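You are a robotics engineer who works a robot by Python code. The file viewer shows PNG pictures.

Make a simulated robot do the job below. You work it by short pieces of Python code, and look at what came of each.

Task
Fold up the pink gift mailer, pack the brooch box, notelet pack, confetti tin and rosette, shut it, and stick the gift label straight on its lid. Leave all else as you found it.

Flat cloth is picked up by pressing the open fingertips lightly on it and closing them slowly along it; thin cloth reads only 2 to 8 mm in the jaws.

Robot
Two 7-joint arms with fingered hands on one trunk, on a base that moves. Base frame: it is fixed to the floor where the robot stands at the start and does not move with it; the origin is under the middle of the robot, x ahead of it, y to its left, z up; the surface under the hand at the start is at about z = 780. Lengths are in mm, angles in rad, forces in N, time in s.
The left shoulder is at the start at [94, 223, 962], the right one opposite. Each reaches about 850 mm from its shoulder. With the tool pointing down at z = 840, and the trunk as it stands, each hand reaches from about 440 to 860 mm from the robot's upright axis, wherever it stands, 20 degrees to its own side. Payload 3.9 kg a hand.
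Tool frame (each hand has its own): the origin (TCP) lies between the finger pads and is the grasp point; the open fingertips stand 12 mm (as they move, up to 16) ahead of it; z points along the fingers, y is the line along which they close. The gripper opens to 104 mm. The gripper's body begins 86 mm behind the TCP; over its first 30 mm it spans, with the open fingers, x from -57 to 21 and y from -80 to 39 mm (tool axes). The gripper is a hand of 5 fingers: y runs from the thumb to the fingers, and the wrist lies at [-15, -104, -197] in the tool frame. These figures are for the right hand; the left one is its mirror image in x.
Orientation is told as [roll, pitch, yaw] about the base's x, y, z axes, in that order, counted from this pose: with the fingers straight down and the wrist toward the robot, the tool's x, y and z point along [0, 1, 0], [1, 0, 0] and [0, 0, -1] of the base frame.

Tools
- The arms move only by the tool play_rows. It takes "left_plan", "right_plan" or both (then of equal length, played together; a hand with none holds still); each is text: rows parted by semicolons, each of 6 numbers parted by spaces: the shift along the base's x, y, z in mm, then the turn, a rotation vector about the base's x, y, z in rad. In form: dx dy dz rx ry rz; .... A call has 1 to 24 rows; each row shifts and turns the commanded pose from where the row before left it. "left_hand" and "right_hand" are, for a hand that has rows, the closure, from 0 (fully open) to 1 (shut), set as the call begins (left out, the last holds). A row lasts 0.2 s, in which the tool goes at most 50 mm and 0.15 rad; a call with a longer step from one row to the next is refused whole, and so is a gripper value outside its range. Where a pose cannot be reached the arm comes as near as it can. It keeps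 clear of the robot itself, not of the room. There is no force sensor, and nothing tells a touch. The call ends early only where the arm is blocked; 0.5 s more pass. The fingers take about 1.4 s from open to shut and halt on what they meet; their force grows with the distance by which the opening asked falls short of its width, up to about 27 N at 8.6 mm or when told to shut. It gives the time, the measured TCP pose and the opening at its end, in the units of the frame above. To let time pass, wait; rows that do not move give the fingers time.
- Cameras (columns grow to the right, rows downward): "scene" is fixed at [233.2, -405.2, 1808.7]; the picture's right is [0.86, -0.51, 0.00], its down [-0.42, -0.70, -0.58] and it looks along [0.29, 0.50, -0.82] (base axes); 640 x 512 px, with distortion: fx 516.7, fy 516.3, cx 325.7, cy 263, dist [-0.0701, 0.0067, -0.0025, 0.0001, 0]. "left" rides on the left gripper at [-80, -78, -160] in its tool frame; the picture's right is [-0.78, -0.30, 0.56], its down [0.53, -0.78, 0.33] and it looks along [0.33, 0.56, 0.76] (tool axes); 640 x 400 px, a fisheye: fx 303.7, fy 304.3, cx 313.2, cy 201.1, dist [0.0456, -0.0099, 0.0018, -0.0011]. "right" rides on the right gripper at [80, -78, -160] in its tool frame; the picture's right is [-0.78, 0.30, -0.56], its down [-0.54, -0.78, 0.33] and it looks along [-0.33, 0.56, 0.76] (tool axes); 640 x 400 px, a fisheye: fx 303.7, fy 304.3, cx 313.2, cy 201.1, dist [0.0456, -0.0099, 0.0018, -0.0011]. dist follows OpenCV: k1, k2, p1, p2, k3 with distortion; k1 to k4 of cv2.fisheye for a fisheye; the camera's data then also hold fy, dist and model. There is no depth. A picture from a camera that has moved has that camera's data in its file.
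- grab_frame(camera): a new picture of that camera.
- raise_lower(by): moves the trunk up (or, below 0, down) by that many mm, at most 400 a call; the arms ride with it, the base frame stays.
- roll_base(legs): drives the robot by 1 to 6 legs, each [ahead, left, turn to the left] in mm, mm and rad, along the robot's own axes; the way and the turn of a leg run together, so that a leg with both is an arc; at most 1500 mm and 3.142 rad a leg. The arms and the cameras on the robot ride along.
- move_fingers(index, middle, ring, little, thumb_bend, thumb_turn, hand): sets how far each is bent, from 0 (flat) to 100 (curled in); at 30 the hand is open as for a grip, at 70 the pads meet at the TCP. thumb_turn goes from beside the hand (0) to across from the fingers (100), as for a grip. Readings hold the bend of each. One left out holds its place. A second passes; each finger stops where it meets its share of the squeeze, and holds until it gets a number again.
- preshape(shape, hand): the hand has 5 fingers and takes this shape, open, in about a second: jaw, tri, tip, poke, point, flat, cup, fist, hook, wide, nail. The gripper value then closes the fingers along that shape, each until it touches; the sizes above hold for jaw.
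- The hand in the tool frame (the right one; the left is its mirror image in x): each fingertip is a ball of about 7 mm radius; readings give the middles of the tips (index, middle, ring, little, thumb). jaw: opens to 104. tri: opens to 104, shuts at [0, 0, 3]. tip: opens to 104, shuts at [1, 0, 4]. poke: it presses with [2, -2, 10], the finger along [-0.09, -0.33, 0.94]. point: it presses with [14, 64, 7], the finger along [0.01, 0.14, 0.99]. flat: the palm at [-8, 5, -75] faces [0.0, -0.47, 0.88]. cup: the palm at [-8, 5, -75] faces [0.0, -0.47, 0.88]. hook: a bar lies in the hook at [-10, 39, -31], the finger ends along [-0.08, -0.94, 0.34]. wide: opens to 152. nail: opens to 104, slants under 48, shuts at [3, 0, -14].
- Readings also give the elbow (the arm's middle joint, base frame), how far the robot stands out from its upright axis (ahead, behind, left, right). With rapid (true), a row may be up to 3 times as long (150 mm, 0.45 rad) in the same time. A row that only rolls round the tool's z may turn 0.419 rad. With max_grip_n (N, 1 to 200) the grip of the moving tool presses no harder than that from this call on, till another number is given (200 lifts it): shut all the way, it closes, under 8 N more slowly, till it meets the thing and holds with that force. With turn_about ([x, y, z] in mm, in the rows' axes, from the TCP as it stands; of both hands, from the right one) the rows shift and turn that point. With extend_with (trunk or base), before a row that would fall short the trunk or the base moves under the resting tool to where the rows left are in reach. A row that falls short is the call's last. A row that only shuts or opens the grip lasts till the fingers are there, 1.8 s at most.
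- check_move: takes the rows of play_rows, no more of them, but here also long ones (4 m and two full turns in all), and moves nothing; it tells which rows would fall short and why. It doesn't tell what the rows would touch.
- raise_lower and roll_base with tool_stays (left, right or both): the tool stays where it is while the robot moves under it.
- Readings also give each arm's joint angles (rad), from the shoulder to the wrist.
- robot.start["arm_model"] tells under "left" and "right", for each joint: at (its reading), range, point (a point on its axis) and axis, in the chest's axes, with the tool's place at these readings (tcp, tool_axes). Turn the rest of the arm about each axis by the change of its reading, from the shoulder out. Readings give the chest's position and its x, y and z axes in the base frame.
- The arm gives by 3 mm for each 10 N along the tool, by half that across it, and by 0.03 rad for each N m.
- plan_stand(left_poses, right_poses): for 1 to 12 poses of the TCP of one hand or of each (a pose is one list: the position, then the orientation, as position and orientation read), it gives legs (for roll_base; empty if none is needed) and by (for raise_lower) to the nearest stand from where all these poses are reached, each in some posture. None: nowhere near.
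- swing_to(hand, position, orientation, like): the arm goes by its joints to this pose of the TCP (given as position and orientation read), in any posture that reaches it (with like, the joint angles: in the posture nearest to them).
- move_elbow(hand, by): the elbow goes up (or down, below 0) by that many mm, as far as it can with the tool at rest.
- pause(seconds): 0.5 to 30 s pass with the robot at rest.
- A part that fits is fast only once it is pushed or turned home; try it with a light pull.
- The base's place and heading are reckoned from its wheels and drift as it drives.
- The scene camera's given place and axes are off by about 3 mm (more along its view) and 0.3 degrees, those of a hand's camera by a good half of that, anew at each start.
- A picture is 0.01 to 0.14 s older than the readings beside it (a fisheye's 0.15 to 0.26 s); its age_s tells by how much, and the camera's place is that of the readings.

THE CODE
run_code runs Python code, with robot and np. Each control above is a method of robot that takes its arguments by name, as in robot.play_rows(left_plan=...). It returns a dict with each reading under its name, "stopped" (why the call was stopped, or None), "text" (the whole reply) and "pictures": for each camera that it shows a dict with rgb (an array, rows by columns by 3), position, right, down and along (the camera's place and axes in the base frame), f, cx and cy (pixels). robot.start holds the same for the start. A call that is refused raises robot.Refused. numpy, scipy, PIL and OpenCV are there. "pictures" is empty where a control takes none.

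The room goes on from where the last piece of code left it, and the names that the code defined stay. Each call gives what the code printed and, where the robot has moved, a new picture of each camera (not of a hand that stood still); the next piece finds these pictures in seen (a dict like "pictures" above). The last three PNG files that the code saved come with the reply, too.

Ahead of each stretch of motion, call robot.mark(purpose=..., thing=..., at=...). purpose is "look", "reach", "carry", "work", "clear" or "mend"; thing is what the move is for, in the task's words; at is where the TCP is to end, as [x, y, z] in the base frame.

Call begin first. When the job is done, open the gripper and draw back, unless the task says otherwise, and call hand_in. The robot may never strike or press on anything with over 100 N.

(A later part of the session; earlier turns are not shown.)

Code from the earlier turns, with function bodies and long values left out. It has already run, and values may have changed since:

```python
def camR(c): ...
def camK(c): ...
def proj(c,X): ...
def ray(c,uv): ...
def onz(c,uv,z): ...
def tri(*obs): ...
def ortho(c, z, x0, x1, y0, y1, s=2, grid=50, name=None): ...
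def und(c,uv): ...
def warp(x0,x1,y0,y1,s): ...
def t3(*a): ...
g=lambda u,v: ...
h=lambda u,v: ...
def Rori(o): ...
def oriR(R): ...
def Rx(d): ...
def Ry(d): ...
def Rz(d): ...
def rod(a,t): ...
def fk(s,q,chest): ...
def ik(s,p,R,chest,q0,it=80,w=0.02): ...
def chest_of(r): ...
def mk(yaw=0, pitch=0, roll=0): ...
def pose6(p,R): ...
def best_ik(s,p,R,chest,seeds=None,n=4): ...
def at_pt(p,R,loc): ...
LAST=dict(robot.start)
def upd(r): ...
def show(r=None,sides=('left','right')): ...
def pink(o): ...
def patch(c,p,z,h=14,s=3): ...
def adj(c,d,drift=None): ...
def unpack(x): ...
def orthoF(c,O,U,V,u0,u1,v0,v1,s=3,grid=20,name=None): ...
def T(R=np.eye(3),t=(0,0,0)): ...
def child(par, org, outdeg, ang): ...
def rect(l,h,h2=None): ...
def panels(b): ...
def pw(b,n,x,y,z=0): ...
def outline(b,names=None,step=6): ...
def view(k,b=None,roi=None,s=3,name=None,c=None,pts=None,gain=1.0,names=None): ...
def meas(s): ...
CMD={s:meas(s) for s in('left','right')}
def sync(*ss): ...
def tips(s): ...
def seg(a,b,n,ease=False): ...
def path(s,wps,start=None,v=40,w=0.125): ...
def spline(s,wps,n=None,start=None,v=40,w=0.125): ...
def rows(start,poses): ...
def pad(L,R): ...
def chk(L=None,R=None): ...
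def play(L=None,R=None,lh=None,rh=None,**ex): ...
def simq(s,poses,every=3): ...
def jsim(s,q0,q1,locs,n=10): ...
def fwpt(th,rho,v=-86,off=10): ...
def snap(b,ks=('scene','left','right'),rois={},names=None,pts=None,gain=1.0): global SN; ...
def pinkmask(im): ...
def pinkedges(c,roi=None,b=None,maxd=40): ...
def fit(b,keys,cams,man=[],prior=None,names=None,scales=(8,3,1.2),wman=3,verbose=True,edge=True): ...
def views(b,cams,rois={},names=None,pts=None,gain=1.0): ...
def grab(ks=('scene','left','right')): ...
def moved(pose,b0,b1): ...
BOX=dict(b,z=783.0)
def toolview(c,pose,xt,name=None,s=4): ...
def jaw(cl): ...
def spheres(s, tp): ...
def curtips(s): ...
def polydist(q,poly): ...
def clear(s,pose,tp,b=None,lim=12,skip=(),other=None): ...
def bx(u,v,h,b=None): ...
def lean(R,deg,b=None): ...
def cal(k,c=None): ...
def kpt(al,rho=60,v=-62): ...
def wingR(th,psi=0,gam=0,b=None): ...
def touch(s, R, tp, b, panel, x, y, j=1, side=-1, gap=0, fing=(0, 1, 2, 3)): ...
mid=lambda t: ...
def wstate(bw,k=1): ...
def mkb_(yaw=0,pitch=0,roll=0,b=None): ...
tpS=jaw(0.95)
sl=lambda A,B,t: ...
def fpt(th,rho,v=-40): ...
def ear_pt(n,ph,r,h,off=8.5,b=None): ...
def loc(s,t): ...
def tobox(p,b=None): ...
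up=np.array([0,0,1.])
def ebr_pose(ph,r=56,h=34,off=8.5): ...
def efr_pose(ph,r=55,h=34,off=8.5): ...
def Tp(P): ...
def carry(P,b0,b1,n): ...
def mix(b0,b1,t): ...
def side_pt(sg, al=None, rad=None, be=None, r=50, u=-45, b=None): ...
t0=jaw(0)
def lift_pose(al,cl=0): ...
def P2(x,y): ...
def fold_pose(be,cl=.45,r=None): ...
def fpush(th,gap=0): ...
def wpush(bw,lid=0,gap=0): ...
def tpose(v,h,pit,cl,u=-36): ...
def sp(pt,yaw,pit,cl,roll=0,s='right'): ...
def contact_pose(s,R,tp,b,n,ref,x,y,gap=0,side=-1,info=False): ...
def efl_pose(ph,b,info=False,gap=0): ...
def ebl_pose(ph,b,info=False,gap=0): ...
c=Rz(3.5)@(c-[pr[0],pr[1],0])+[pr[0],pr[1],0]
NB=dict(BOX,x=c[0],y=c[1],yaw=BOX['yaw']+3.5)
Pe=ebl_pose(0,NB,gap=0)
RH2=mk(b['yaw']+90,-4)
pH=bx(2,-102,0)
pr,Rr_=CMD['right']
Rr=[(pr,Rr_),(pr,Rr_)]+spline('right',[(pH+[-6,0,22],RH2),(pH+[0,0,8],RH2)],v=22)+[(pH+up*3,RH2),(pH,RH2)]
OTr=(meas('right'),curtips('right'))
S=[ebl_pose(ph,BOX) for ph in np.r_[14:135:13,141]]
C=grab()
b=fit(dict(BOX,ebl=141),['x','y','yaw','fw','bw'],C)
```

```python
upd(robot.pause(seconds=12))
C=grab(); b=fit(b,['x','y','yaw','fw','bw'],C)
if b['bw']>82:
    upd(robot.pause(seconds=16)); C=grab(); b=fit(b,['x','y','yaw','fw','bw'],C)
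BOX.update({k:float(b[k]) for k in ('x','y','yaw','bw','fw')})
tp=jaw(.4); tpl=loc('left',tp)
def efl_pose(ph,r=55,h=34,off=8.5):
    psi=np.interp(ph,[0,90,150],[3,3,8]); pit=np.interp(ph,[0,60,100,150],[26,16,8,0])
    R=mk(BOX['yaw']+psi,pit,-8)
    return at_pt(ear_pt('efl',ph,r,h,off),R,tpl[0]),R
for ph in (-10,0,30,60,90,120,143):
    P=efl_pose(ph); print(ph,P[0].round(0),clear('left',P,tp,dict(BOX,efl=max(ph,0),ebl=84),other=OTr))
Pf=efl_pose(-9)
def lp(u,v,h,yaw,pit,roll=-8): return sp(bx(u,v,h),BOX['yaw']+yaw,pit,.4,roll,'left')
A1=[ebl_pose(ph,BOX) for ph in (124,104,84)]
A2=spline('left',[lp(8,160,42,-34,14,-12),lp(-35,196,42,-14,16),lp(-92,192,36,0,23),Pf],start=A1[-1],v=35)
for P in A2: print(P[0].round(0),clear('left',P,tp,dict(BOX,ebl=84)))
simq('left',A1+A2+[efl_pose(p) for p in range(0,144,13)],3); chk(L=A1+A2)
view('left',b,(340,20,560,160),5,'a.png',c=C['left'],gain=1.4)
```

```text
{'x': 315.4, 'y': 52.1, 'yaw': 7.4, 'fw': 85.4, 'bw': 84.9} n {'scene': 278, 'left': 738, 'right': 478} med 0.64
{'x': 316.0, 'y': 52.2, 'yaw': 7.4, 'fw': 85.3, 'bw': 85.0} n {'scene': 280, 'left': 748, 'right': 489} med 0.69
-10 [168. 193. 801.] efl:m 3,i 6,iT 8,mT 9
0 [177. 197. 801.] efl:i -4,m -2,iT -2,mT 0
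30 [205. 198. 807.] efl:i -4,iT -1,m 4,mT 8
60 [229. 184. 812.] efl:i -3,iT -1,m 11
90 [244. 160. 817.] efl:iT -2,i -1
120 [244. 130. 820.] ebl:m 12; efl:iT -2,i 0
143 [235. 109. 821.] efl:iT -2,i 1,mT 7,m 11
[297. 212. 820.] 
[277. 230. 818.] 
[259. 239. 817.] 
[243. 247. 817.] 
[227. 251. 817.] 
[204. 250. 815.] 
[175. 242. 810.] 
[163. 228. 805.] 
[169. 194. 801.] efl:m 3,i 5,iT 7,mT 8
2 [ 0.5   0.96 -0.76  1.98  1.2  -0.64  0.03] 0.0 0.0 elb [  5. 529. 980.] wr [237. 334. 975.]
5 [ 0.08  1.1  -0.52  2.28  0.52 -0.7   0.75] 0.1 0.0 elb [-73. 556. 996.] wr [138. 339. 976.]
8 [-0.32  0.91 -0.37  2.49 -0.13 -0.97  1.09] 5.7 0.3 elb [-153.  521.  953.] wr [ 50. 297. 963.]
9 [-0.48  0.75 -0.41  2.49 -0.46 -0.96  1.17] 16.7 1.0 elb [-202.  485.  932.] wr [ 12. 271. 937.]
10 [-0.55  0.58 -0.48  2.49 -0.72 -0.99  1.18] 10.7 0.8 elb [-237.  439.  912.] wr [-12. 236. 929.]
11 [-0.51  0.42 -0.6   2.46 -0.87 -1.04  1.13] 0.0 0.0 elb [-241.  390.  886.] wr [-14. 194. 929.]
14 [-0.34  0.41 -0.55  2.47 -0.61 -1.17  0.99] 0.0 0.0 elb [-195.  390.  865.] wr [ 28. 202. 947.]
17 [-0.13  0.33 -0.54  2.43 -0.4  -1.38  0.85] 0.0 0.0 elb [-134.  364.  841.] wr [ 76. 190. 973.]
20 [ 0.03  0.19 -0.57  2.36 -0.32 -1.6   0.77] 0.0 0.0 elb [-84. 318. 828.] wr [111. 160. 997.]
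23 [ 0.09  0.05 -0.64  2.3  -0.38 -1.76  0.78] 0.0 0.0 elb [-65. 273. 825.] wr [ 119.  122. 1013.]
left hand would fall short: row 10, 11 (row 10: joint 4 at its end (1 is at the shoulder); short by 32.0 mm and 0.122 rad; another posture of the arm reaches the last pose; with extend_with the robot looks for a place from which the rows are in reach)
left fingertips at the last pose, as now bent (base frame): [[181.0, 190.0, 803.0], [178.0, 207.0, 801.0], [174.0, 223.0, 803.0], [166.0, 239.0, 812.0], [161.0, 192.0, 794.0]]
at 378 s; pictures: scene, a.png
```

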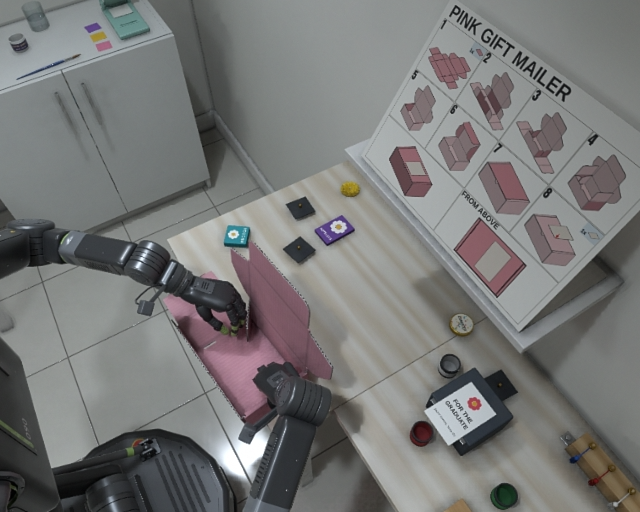

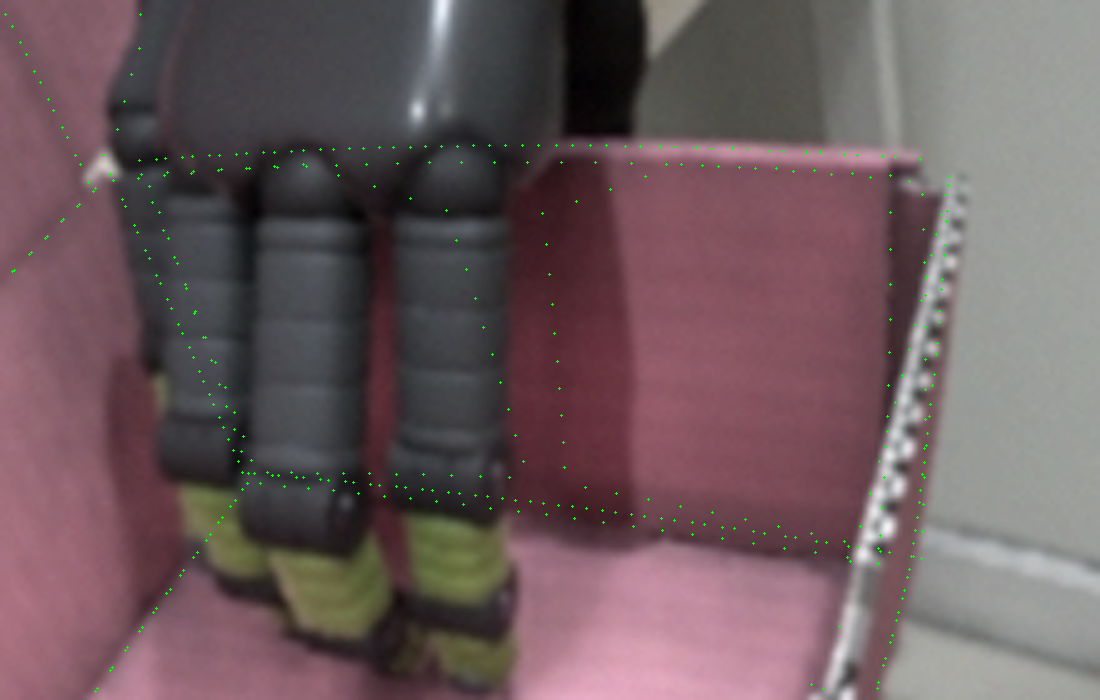

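```python
def efl_pose(ph,r=55,h=34,off=8.5):
    psi=np.interp(ph,[0,90,150],[3,3,8]); pit=np.interp(ph,[0,30,60,100,150],[36,29,20,9,0])
    R=mk(BOX['yaw']+psi,pit,-8)
    return at_pt(ear_pt('efl',ph,r,h,off),R,tpl[0]),R
for ph in (-9,0,15,30,60,90,120,143):
    P=efl_pose(ph); print(ph,P[0].round(0),clear('left',P,tp,dict(BOX,efl=max(ph,0),ebl=84),other=OTr))
Pf=efl_pose(-9)
A2=spline('left',[lp(8,160,42,-32,14,-12),lp(-30,192,42,-10,22),lp(-88,190,34,1,37),Pf],start=A1[-1],v=35)
for P in A2: print(P[0].round(0),clear('left',P,tp,dict(BOX,ebl=84)))
SS=[efl_pose(p) for p in range(3,144,14)]
simq('left',A1+A2+SS,2); chk(L=A1+A2+SS)
```

```text
-9 [172. 194. 795.] efl:m 6,iT 7,i 7,mT 8
0 [180. 197. 795.] efl:iT -2,i -1,m 0,mT 0
15 [194. 199. 799.] efl:iT -2,i -1,m 3,mT 4
30 [207. 197. 802.] efl:i -2,iT -1,m 6,mT 8
60 [230. 184. 809.] efl:i -2,iT -1,m 12
90 [244. 160. 816.] efl:iT -2,i -1
120 [244. 130. 820.] efl:iT -2,i 0
143 [235. 109. 821.] efl:iT -2,i 1,mT 7,m 11
[298. 211. 821.] ebl:i 11,iT 11
[279. 227. 819.] 
[264. 235. 817.] 
[252. 240. 816.] 
[240. 243. 814.] 
[227. 245. 813.] 
[207. 243. 808.] 
[183. 237. 800.] 
[172. 228. 796.] 
[172. 194. 795.] efl:m 6,iT 7,i 7,mT 8
1 [ 0.45  0.89 -0.72  2.05  0.93 -0.76  0.31] 0.0 0.0 elb [  5. 513. 958.] wr [223. 304. 981.]
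3 [ 0.38  1.04 -0.71  2.09  0.98 -0.62  0.29] 0.0 0.0 elb [-23. 545. 991.] wr [201. 341. 975.]
5 [ 0.08  1.07 -0.52  2.28  0.5  -0.71  0.75] 0.0 0.0 elb [-71. 551. 988.] wr [140. 334. 974.]
7 [-0.2   0.93 -0.38  2.41  0.04 -0.86  0.98] 0.0 0.0 elb [-126.  526.  952.] wr [ 85. 308. 962.]
9 [-0.47  0.68 -0.35  2.47 -0.47 -0.87  1.09] 0.0 0.0 elb [-206.  469.  918.] wr [ 25. 273. 935.]
11 [-0.73  0.31 -0.35  2.37 -1.16 -0.61  1.36] 0.0 0.0 elb [-303.  360.  917.] wr [-32. 226. 887.]
13 [-0.65  0.21 -0.45  2.35 -1.13 -0.7   1.22] 0.0 0.0 elb [-288.  328.  895.] wr [-18. 190. 893.]
15 [-0.49  0.25 -0.45  2.4  -0.78 -0.9   0.96] 0.0 0.0 elb [-243.  339.  869.] wr [ 19. 195. 922.]
17 [-0.29  0.22 -0.46  2.42 -0.52 -1.16  0.77] 0.0 0.0 elb [-186.  329.  843.] wr [ 59. 190. 954.]
19 [-0.13  0.13 -0.47  2.39 -0.4  -1.39  0.66] 0.0 0.0 elb [-136.  301.  829.] wr [ 93. 174. 981.]
21 [-0.03  0.02 -0.51  2.34 -0.41 -1.57  0.63] 0.0 0.0 elb [-104.  264.  824.] wr [ 114.  147. 1000.]
23 [ 0.   -0.07 -0.56  2.31 -0.46 -1.69  0.63] 0.0 0.0 elb [-93. 233. 826.] wr [ 119.  122. 1012.]
every row is in reach
left fingertips at the last pose, as now bent (base frame): [[246.0, 106.0, 819.0], [242.0, 122.0, 817.0], [238.0, 138.0, 819.0], [235.0, 155.0, 829.0], [224.0, 106.0, 819.0]]
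at 378 s; pictures: scene
```

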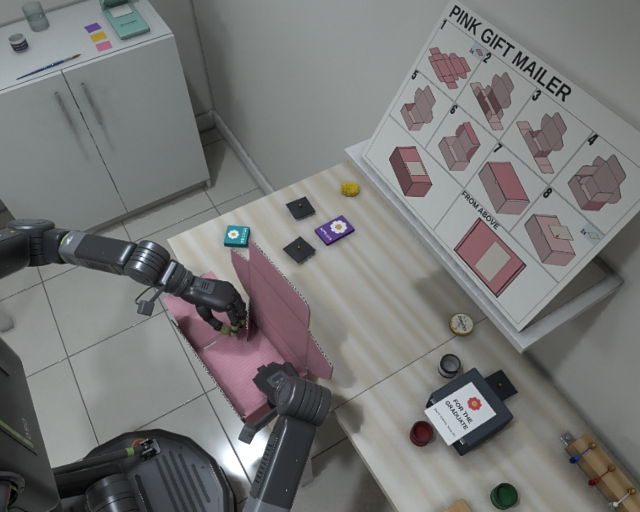

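```python
robot.mark(purpose='reach',thing='front left corner ear of the mailer',at=[float(v) for v in Pf[0]])
r=play(L=A1)
r=play(L=A2,lh=0.4)
C=grab(); b=fit(dict(BOX,ebl=83),['x','y','yaw','fw','bw'],C)
print(tobox(tips('left'),b).round(0))
views(b,C,{'scene':(130,190,420,460),'right':(280,0,560,180)},gain=1.3)
```

```text
left at [318.5 189.2 823.9] err [ 0.4  0.3 -0.6] [0.  0.1 0.1] gap 5.1 q [0.49, 0.963, -0.75, 1.981, 1.196, -0.648, 0.035]
right at [327.8 -46.4 796.5] err [-0.5  1.6  6. ] [ 1.2 -0.4  0.2] gap 78.4 q [0.768, 0.485, -0.764, 1.6, 1.295, -1.459, -0.927]
left at [173.  195.1 797.6] err [0.7 1.5 2.9] [0.2 0.  0.1] gap 62.8 q [-0.693, 0.195, -0.459, 2.353, -1.227, -0.679, 1.276]
right at [328.  -46.9 796.9] err [-0.3  1.1  6.4] [ 1.2 -0.5  0.1] gap 79.0 q [0.77, 0.485, -0.764, 1.597, 1.293, -1.456, -0.927]
{'x': 315.9, 'y': 52.1, 'yaw': 7.1, 'fw': 84.1, 'bw': 85.4} n {'scene': 268, 'left': 413, 'right': 481} med 0.61
[[ -91.  158.   34.]
 [ -92.  175.   32.]
 [ -95.  191.   34.]
 [-101.  208.   42.]
 [-154.  154.  -10.]]
at 382 s; pictures: scene, left, a.png, b.png, c.png
```

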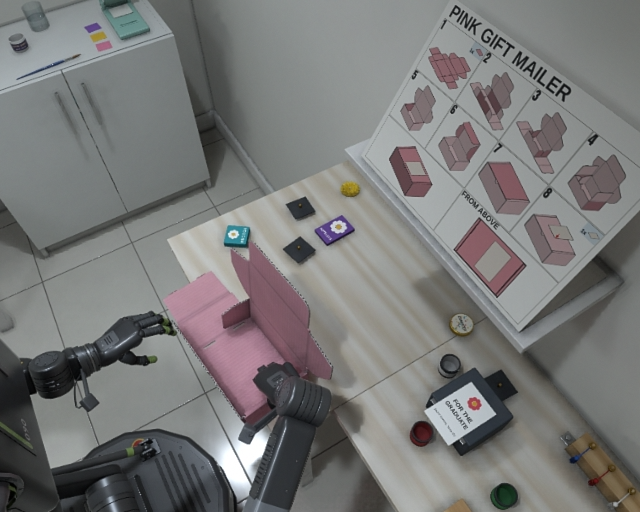

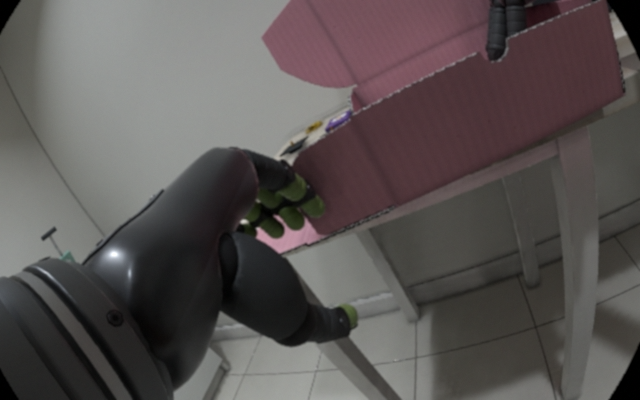

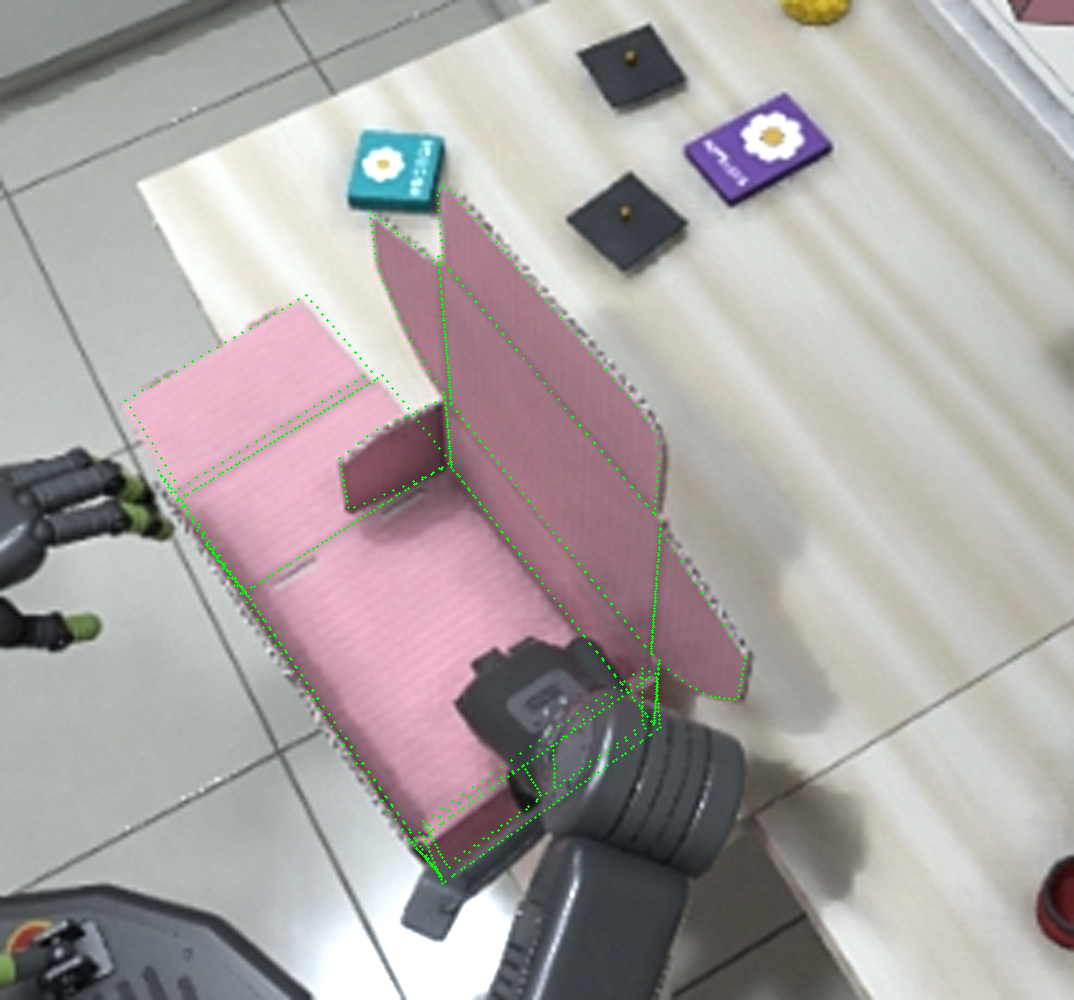

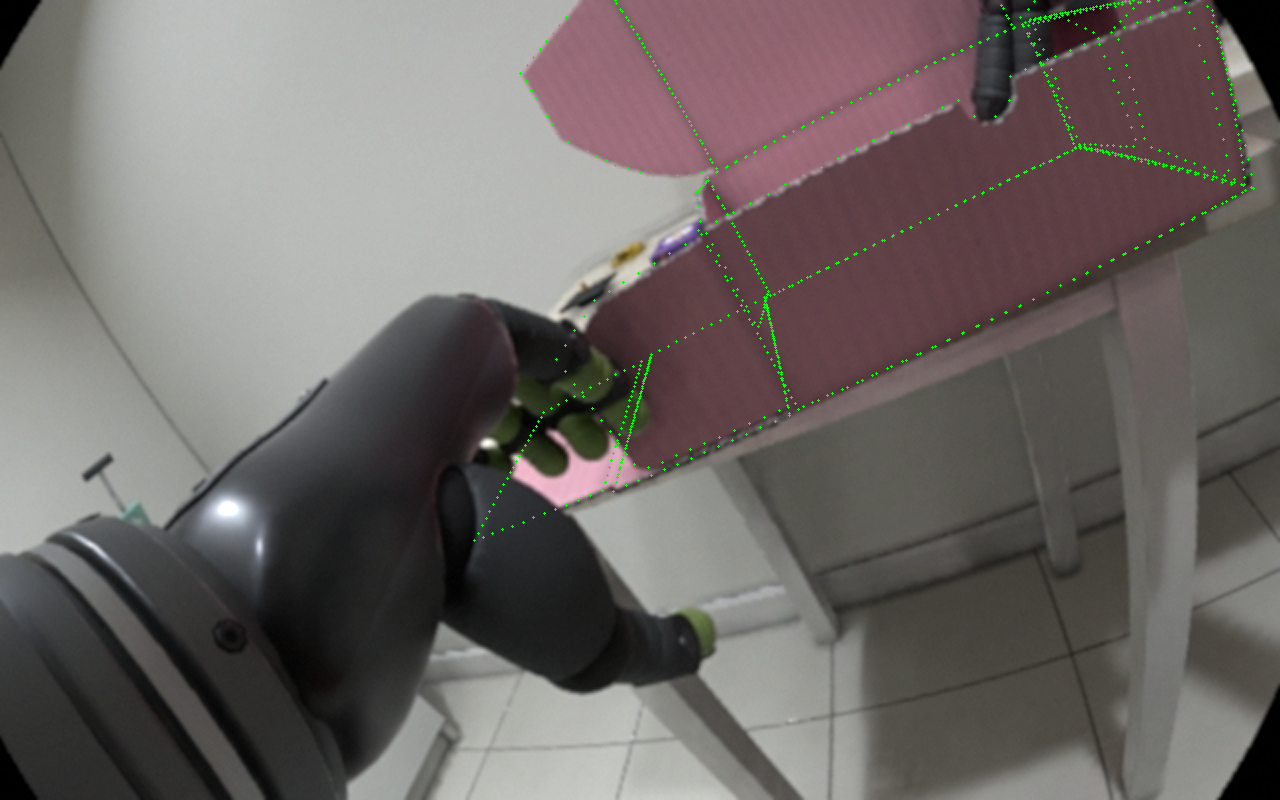

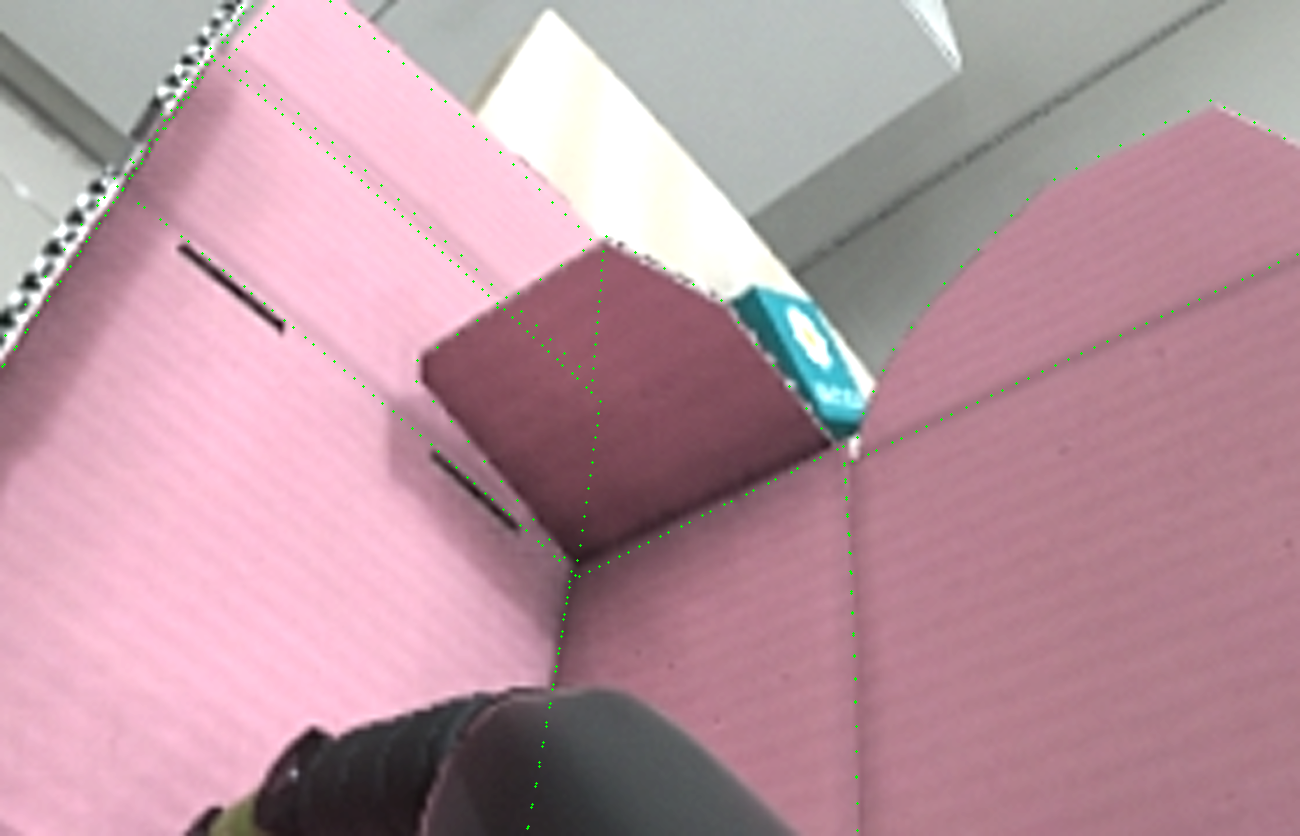

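```python
BOX.update({k:float(b[k]) for k in ('x','y','yaw','bw')}); BOX.update(ebl=83,fw=86)
SS=[efl_pose(p) for p in np.r_[3:135:13,141]]
robot.mark(purpose='work',thing='front left corner ear of the mailer',at=[float(v) for v in SS[-1][0]])
r=play(L=SS)
C=grab(); b=fit(dict(BOX,efl=141),['x','y','yaw','fw','bw'],C)
print(tobox(tips('left'),b).round(0))
views(b,C,{'scene':(130,190,420,460),'right':(200,0,560,220)},gain=1.3)
```

```text
left at [237.4 112.5 821.2] err [0.9 1.4 0.4] [ 0.1 -0.1 -0. ] gap 62.3 q [0.133, 0.131, -0.681, 2.316, -0.326, -1.775, 0.86]
right at [328.9 -45.8 797.4] err [0.6 2.2 6.9] [ 1.2 -0.5  0.1] gap 79.3 q [0.768, 0.485, -0.764, 1.599, 1.292, -1.454, -0.927]
{'x': 316.6, 'y': 51.8, 'yaw': 6.7, 'fw': 82.9, 'bw': 85.1} n {'scene': 281, 'left': 643, 'right': 542} med 0.84
[[ -32.   69.   37.]
 [ -36.   85.   34.]
 [ -37.  101.   36.]
 [ -38.  119.   45.]
 [-110.   63.   35.]]
at 386 s; pictures: scene, left, a.png, b.png, c.png
```

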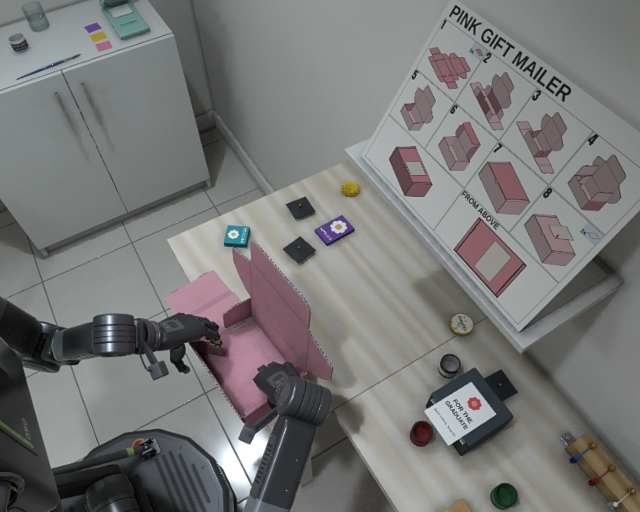

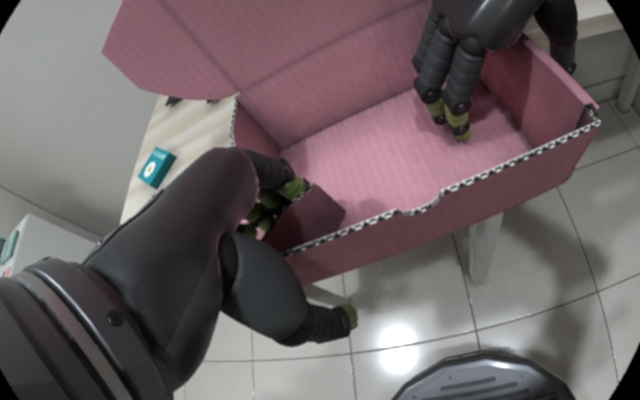

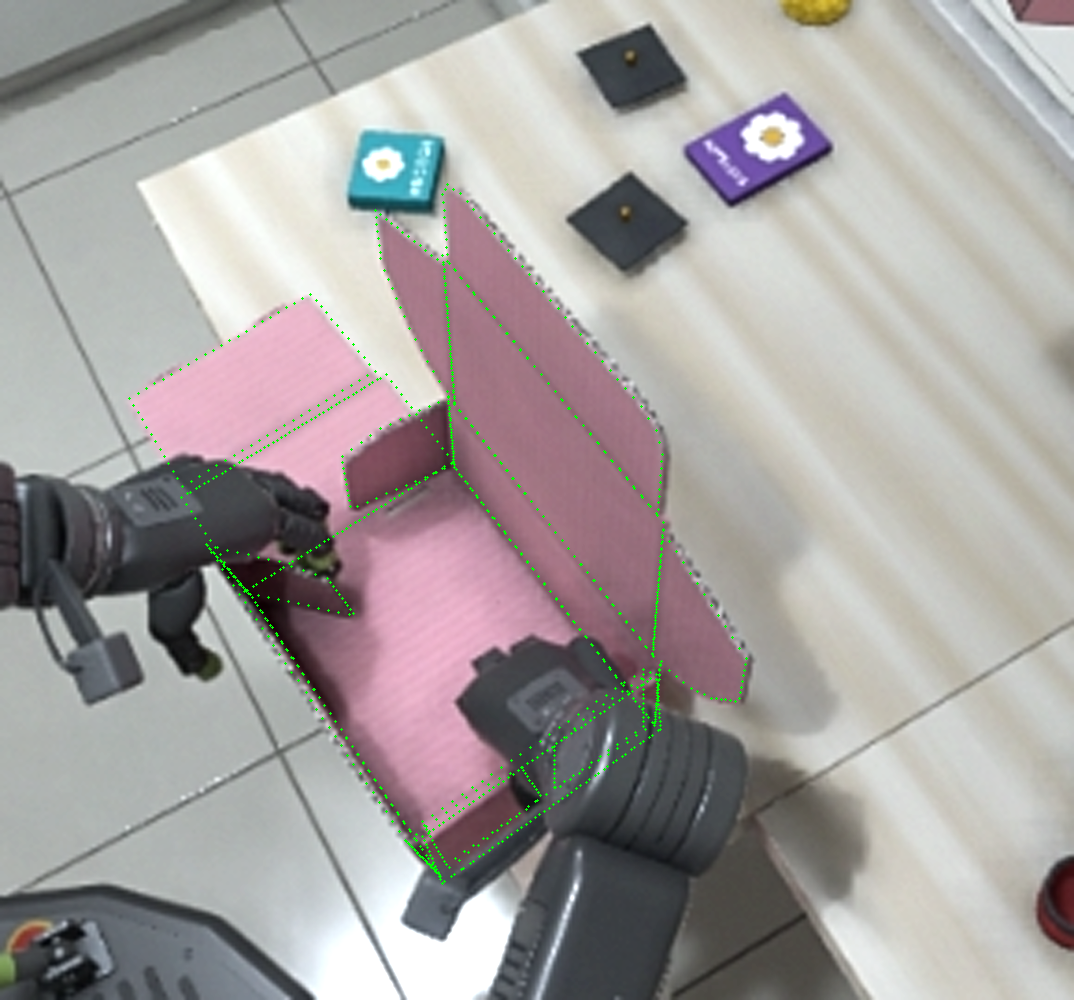

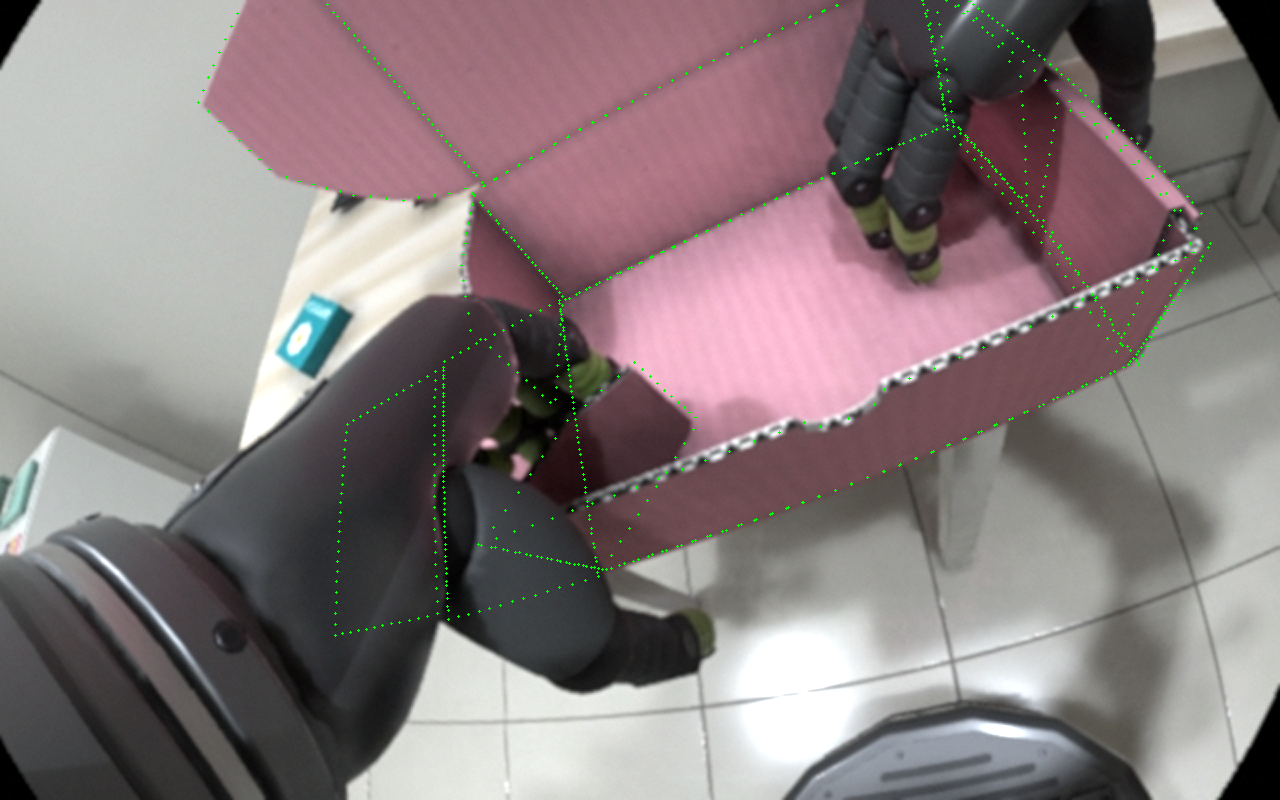

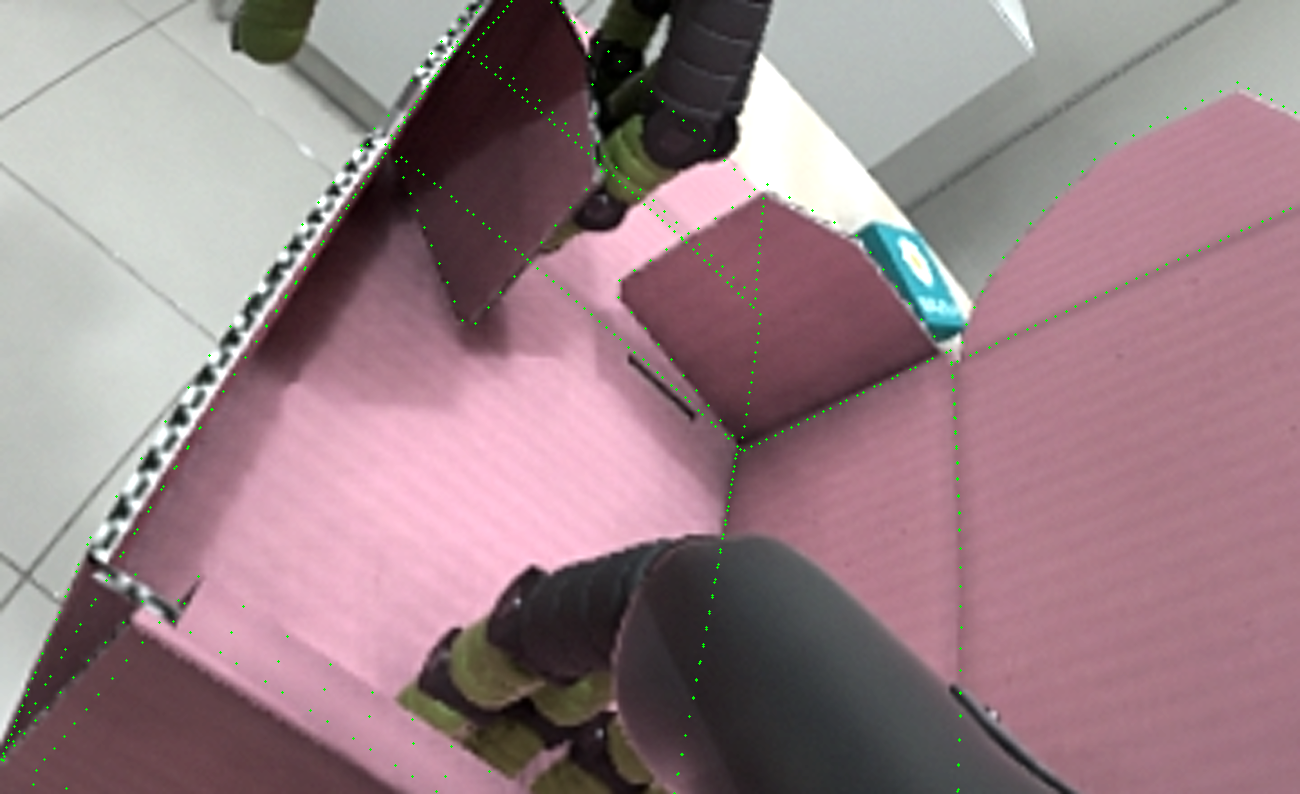

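```python
upd(robot.pause(seconds=28))
C=grab(); b=fit(b,['x','y','yaw','fw','bw'],C)
BOX.update({k:float(b[k]) for k in ('x','y','yaw','bw')}); BOX.update(fw=84,efl=84)
Y=BOX['yaw']
def lq(u,v,h,rel,pit,cl=0,roll=0): return sp(bx(u,v,h),Y-rel,pit,cl,roll,'left')
PS=lq(-48,242,-35,58,55)
W=[lq(-14,100,40,-3,2,0,-6),lq(-20,138,44,16,2,0,-3),lq(-48,208,42,44,15),lq(-80,280,8,58,43),lq(-74,282,-32,58,55),PS]
A=spline('left',W,v=40)
for P in A: print(P[0].round(0),tobox(P[0]+P[1]@loc('left',t0[0])).round(0),clear('left',P,t0,BOX))
def liftL(al,cl=0):
    rad=np.interp(al,[-12,20,60,100],[135,133,134,135]); u=np.interp(al,[0,100],[-47,-36])
    return sp(side_pt(1,al,rad,u=u),Y-np.interp(al,[0,50,95],[58,76,88]),np.interp(al,[10,50,100],[55,50,40]),cl,0,'left')
simq('left',A+[liftL(a) for a in (0,20,40,60,80,95)],3); chk(L=A)
```

```text
{'x': 316.9, 'y': 51.8, 'yaw': 6.6, 'fw': 83.1, 'bw': 85.2} n {'scene': 279, 'left': 651, 'right': 539} med 0.9
[232. 148. 823.] [-14. 102.  40.] ebl:m 10; efl:mT -2,m -2,i -1,iT 2
[229. 170. 825.] [-15. 117.  42.] efl:i -4,iT -3
[226. 188. 827.] [-17. 129.  44.] efl:i 8,iT 8
[223. 207. 827.] [-21. 141.  45.] 
[219. 227. 826.] [-25. 157.  46.] 
[214. 248. 823.] [-31. 173.  46.] 
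[209. 268. 819.] [-38. 189.  45.] 
[204. 287. 814.] [-45. 204.  43.] 
[199. 305. 808.] [-52. 220.  42.] 
[193. 324. 798.] [-60. 240.  38.] 
[188. 342. 785.] [-67. 259.  30.] 
[183. 355. 769.] [-75. 273.  20.] 
[182. 360. 752.] [-80. 280.   7.] il:iT 12
[186. 358. 720.] [-78. 282. -20.] 
[197. 352. 703.] [-71. 278. -33.] 
[223. 319. 701.] [-48. 242. -35.] il:m 0,i 3,r 10; table:lT 11
2 [ 0.07  0.44 -0.44  2.45  0.13 -1.62  0.61] 0.0 0.0 elb [-69. 398. 854.] wr [ 117.  224. 1018.]
5 [-0.2   0.8  -0.14  2.45  0.55 -1.1   0.33] 0.0 0.0 elb [-132.  499.  926.] wr [ 101.  321. 1002.]
8 [-0.74  1.24  0.16  2.26  1.11 -0.27 -0.18] 0.0 0.0 elb [-153.  577. 1068.] wr [ 84. 421. 960.]
11 [-0.66  1.42 -0.25  1.84  0.43  0.66  0.41] 0.1 0.0 elb [-115.  588. 1099.] wr [ 61. 517. 863.]
14 [-0.2   0.97 -0.52  1.29  0.06  1.13  0.58] 0.0 0.0 elb [-125.  530.  962.] wr [ 70. 535. 730.]
17 [-0.12  1.13 -0.53  1.58  0.03  0.95  0.73] 0.1 0.0 elb [-102.  558. 1004.] wr [129. 509. 815.]
20 [ 0.43  1.19 -0.79  1.82 -0.42  0.81  1.36] 0.0 0.0 elb [ -31.  564. 1032.] wr [228. 433. 945.]
21 [ 0.59  1.11 -0.89  1.83 -0.59  0.8   1.53] 0.0 0.0 elb [  -2.  552. 1023.] wr [252. 398. 961.]
every row is in reach
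left fingertips at the last pose, as now bent (base frame): [[234.0, 296.0, 730.0], [247.0, 306.0, 730.0], [258.0, 318.0, 734.0], [265.0, 335.0, 742.0], [210.0, 335.0, 668.0]]
at 414 s; pictures: scene
```

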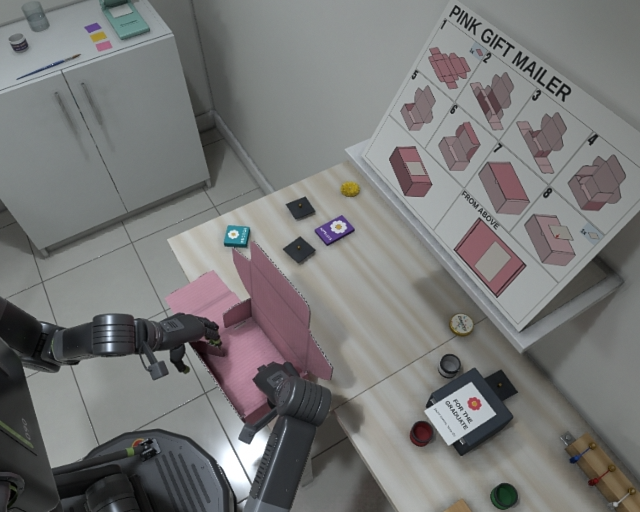

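```python
PS=lq(-51,242,-35,64,55)
W=[lq(-14,100,40,-1,0,0,-6),lq(-22,142,44,26,-5,0,-3),lq(-45,215,44,66,2),lq(-70,288,12,74,32),lq(-70,286,-32,68,54),PS]
A=spline('left',W,v=42,w=0.14)
for P in A: print(P[0].round(0),tobox(P[0]+P[1]@loc('left',t0[0])).round(0),clear('left',P,t0,BOX))
def liftL(al,cl=0):
    rad=np.interp(al,[-12,20,60,100],[135,133,134,135]); u=np.interp(al,[0,100],[-50,-36])
    return sp(side_pt(1,al,rad,u=u),Y-np.interp(al,[0,50,95],[64,82,90]),np.interp(al,[10,50,100],[55,50,40]),cl,0,'left')
simq('left',A+[liftL(a) for a in (0,20,40,60,80,95)],2); chk(L=A)
```

```text
[232. 149. 825.] [-14. 101.  40.] ebl:m 9; efl:mT -3,m -3,i 0,iT 3
[230. 172. 829.] [-15. 116.  42.] efl:i -5,iT -5,m 12,mT 12
[228. 189. 832.] [-17. 126.  44.] efl:i 5,iT 6
[226. 206. 834.] [-20. 136.  45.] 
[225. 224. 834.] [-23. 147.  45.] 
[225. 243. 834.] [-26. 160.  46.] 
[224. 262. 833.] [-30. 174.  46.] 
[224. 281. 831.] [-35. 188.  46.] 
[223. 299. 829.] [-40. 203.  45.] 
[222. 317. 827.] [-45. 218.  45.] 
[217. 338. 818.] [-50. 239.  43.] 
[209. 359. 801.] [-58. 262.  34.] 
[202. 375. 782.] [-66. 280.  22.] 
[200. 380. 763.] [-70. 289.  10.] 
[200. 377. 739.] [-70. 290.  -8.] 
[201. 371. 715.] [-70. 289. -26.] 
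[203. 360. 704.] [-69. 283. -33.] 
[224. 320. 701.] [-51. 242. -35.] il:m 0,i 4,r 8; table:lT 10
1 [ 0.13  0.33 -0.46  2.41  0.08 -1.74  0.63] 0.0 0.0 elb [-51. 365. 843.] wr [ 130.  204. 1026.]
3 [ 0.15  0.49 -0.32  2.4   0.43 -1.69  0.41] 0.0 0.0 elb [-46. 413. 864.] wr [ 146.  255. 1037.]
5 [ 0.09  0.65 -0.16  2.35  0.75 -1.51  0.13] 0.0 0.0 elb [-65. 462. 892.] wr [ 156.  311. 1035.]
7 [-0.01  0.8  -0.03  2.26  1.07 -1.35 -0.24] 0.0 0.0 elb [-87. 500. 924.] wr [ 166.  369. 1028.]
9 [-0.08  0.89  0.08  2.13  1.37 -1.28 -0.66] 0.0 0.0 elb [-102.  522.  948.] wr [ 177.  425. 1018.]
11 [-0.29  0.81  0.3   1.9   1.73 -1.24 -1.18] 0.0 0.0 elb [-150.  507.  938.] wr [153. 510. 956.]
13 [-0.25  0.69  0.33  1.58  1.98 -1.4  -1.6 ] 0.0 0.0 elb [-150.  480.  911.] wr [137. 565. 871.]
15 [-0.17  0.54  0.31  1.26  2.1  -1.52 -1.88] 0.1 0.0 elb [-135.  439.  878.] wr [116. 570. 769.]
17 [-0.14  0.39  0.29  1.24  2.12 -1.44 -1.95] 0.0 0.0 elb [-132.  396.  855.] wr [117. 515. 729.]
19 [-0.15  0.49  0.28  1.5   2.13 -1.42 -1.7 ] 0.1 0.0 elb [-132.  426.  869.] wr [151. 520. 815.]
21 [ 0.02  0.61  0.13  1.69  2.07 -1.4  -1.41] 0.0 0.0 elb [-83. 455. 886.] wr [218. 477. 911.]
23 [ 0.22  0.6  -0.1   1.79  1.91 -1.32 -1.21] 0.0 0.0 elb [-29. 450. 890.] wr [261. 399. 961.]
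every row is in reach
left fingertips at the last pose, as now bent (base frame): [[232.0, 296.0, 731.0], [246.0, 305.0, 731.0], [258.0, 316.0, 734.0], [267.0, 332.0, 742.0], [213.0, 337.0, 668.0]]
at 414 s; pictures: scene
```

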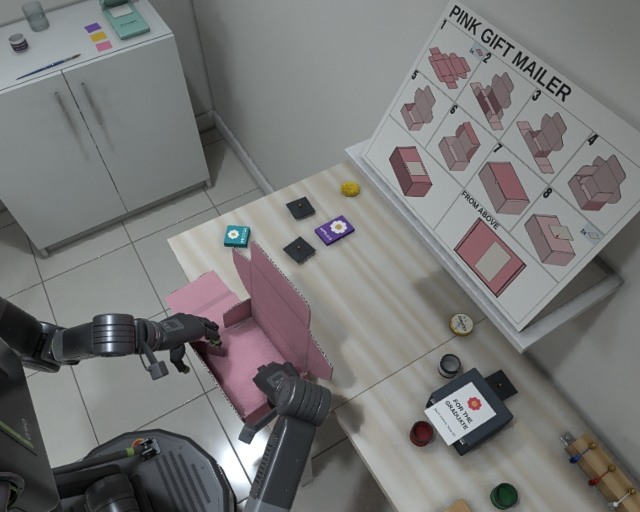

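```python
robot.mark(purpose='reach',thing='left side panel of the mailer',at=[float(v) for v in PS[0]])
r=play(L=A,lh=0)
C=grab(); b=fit(dict(BOX),['x','y','yaw','fw','bw'],C); views(b,C,{'scene':(110,190,420,460),'right':(200,0,560,220)},gain=1.3)
print(tobox(tips('left'),b).round(0))
```

```text
left at [223.3 320.5 700.1] err [-0.5  0.4 -0.8] [ 0.  -0.   0.4] gap 102.3 q [-0.148, 0.372, 0.314, 1.267, 2.1, -1.442, -1.939]
right at [328.7 -45.9 797.1] err [0.4 2.1 6.6] [ 1.  -0.7  0.1] gap 78.6 q [0.768, 0.485, -0.764, 1.6, 1.29, -1.456, -0.925]
{'x': 315.9, 'y': 53.9, 'yaw': 6.7, 'fw': 85.0, 'bw': 84.7} n {'scene': 276, 'left': 302, 'right': 511} med 0.8
[[ -50.  239.  -36.]
 [ -33.  248.  -36.]
 [ -20.  257.  -34.]
 [ -16.  280.  -28.]
 [ -74.  305. -133.]]
at 418 s; pictures: scene, left, a.png, b.png, c.png
```

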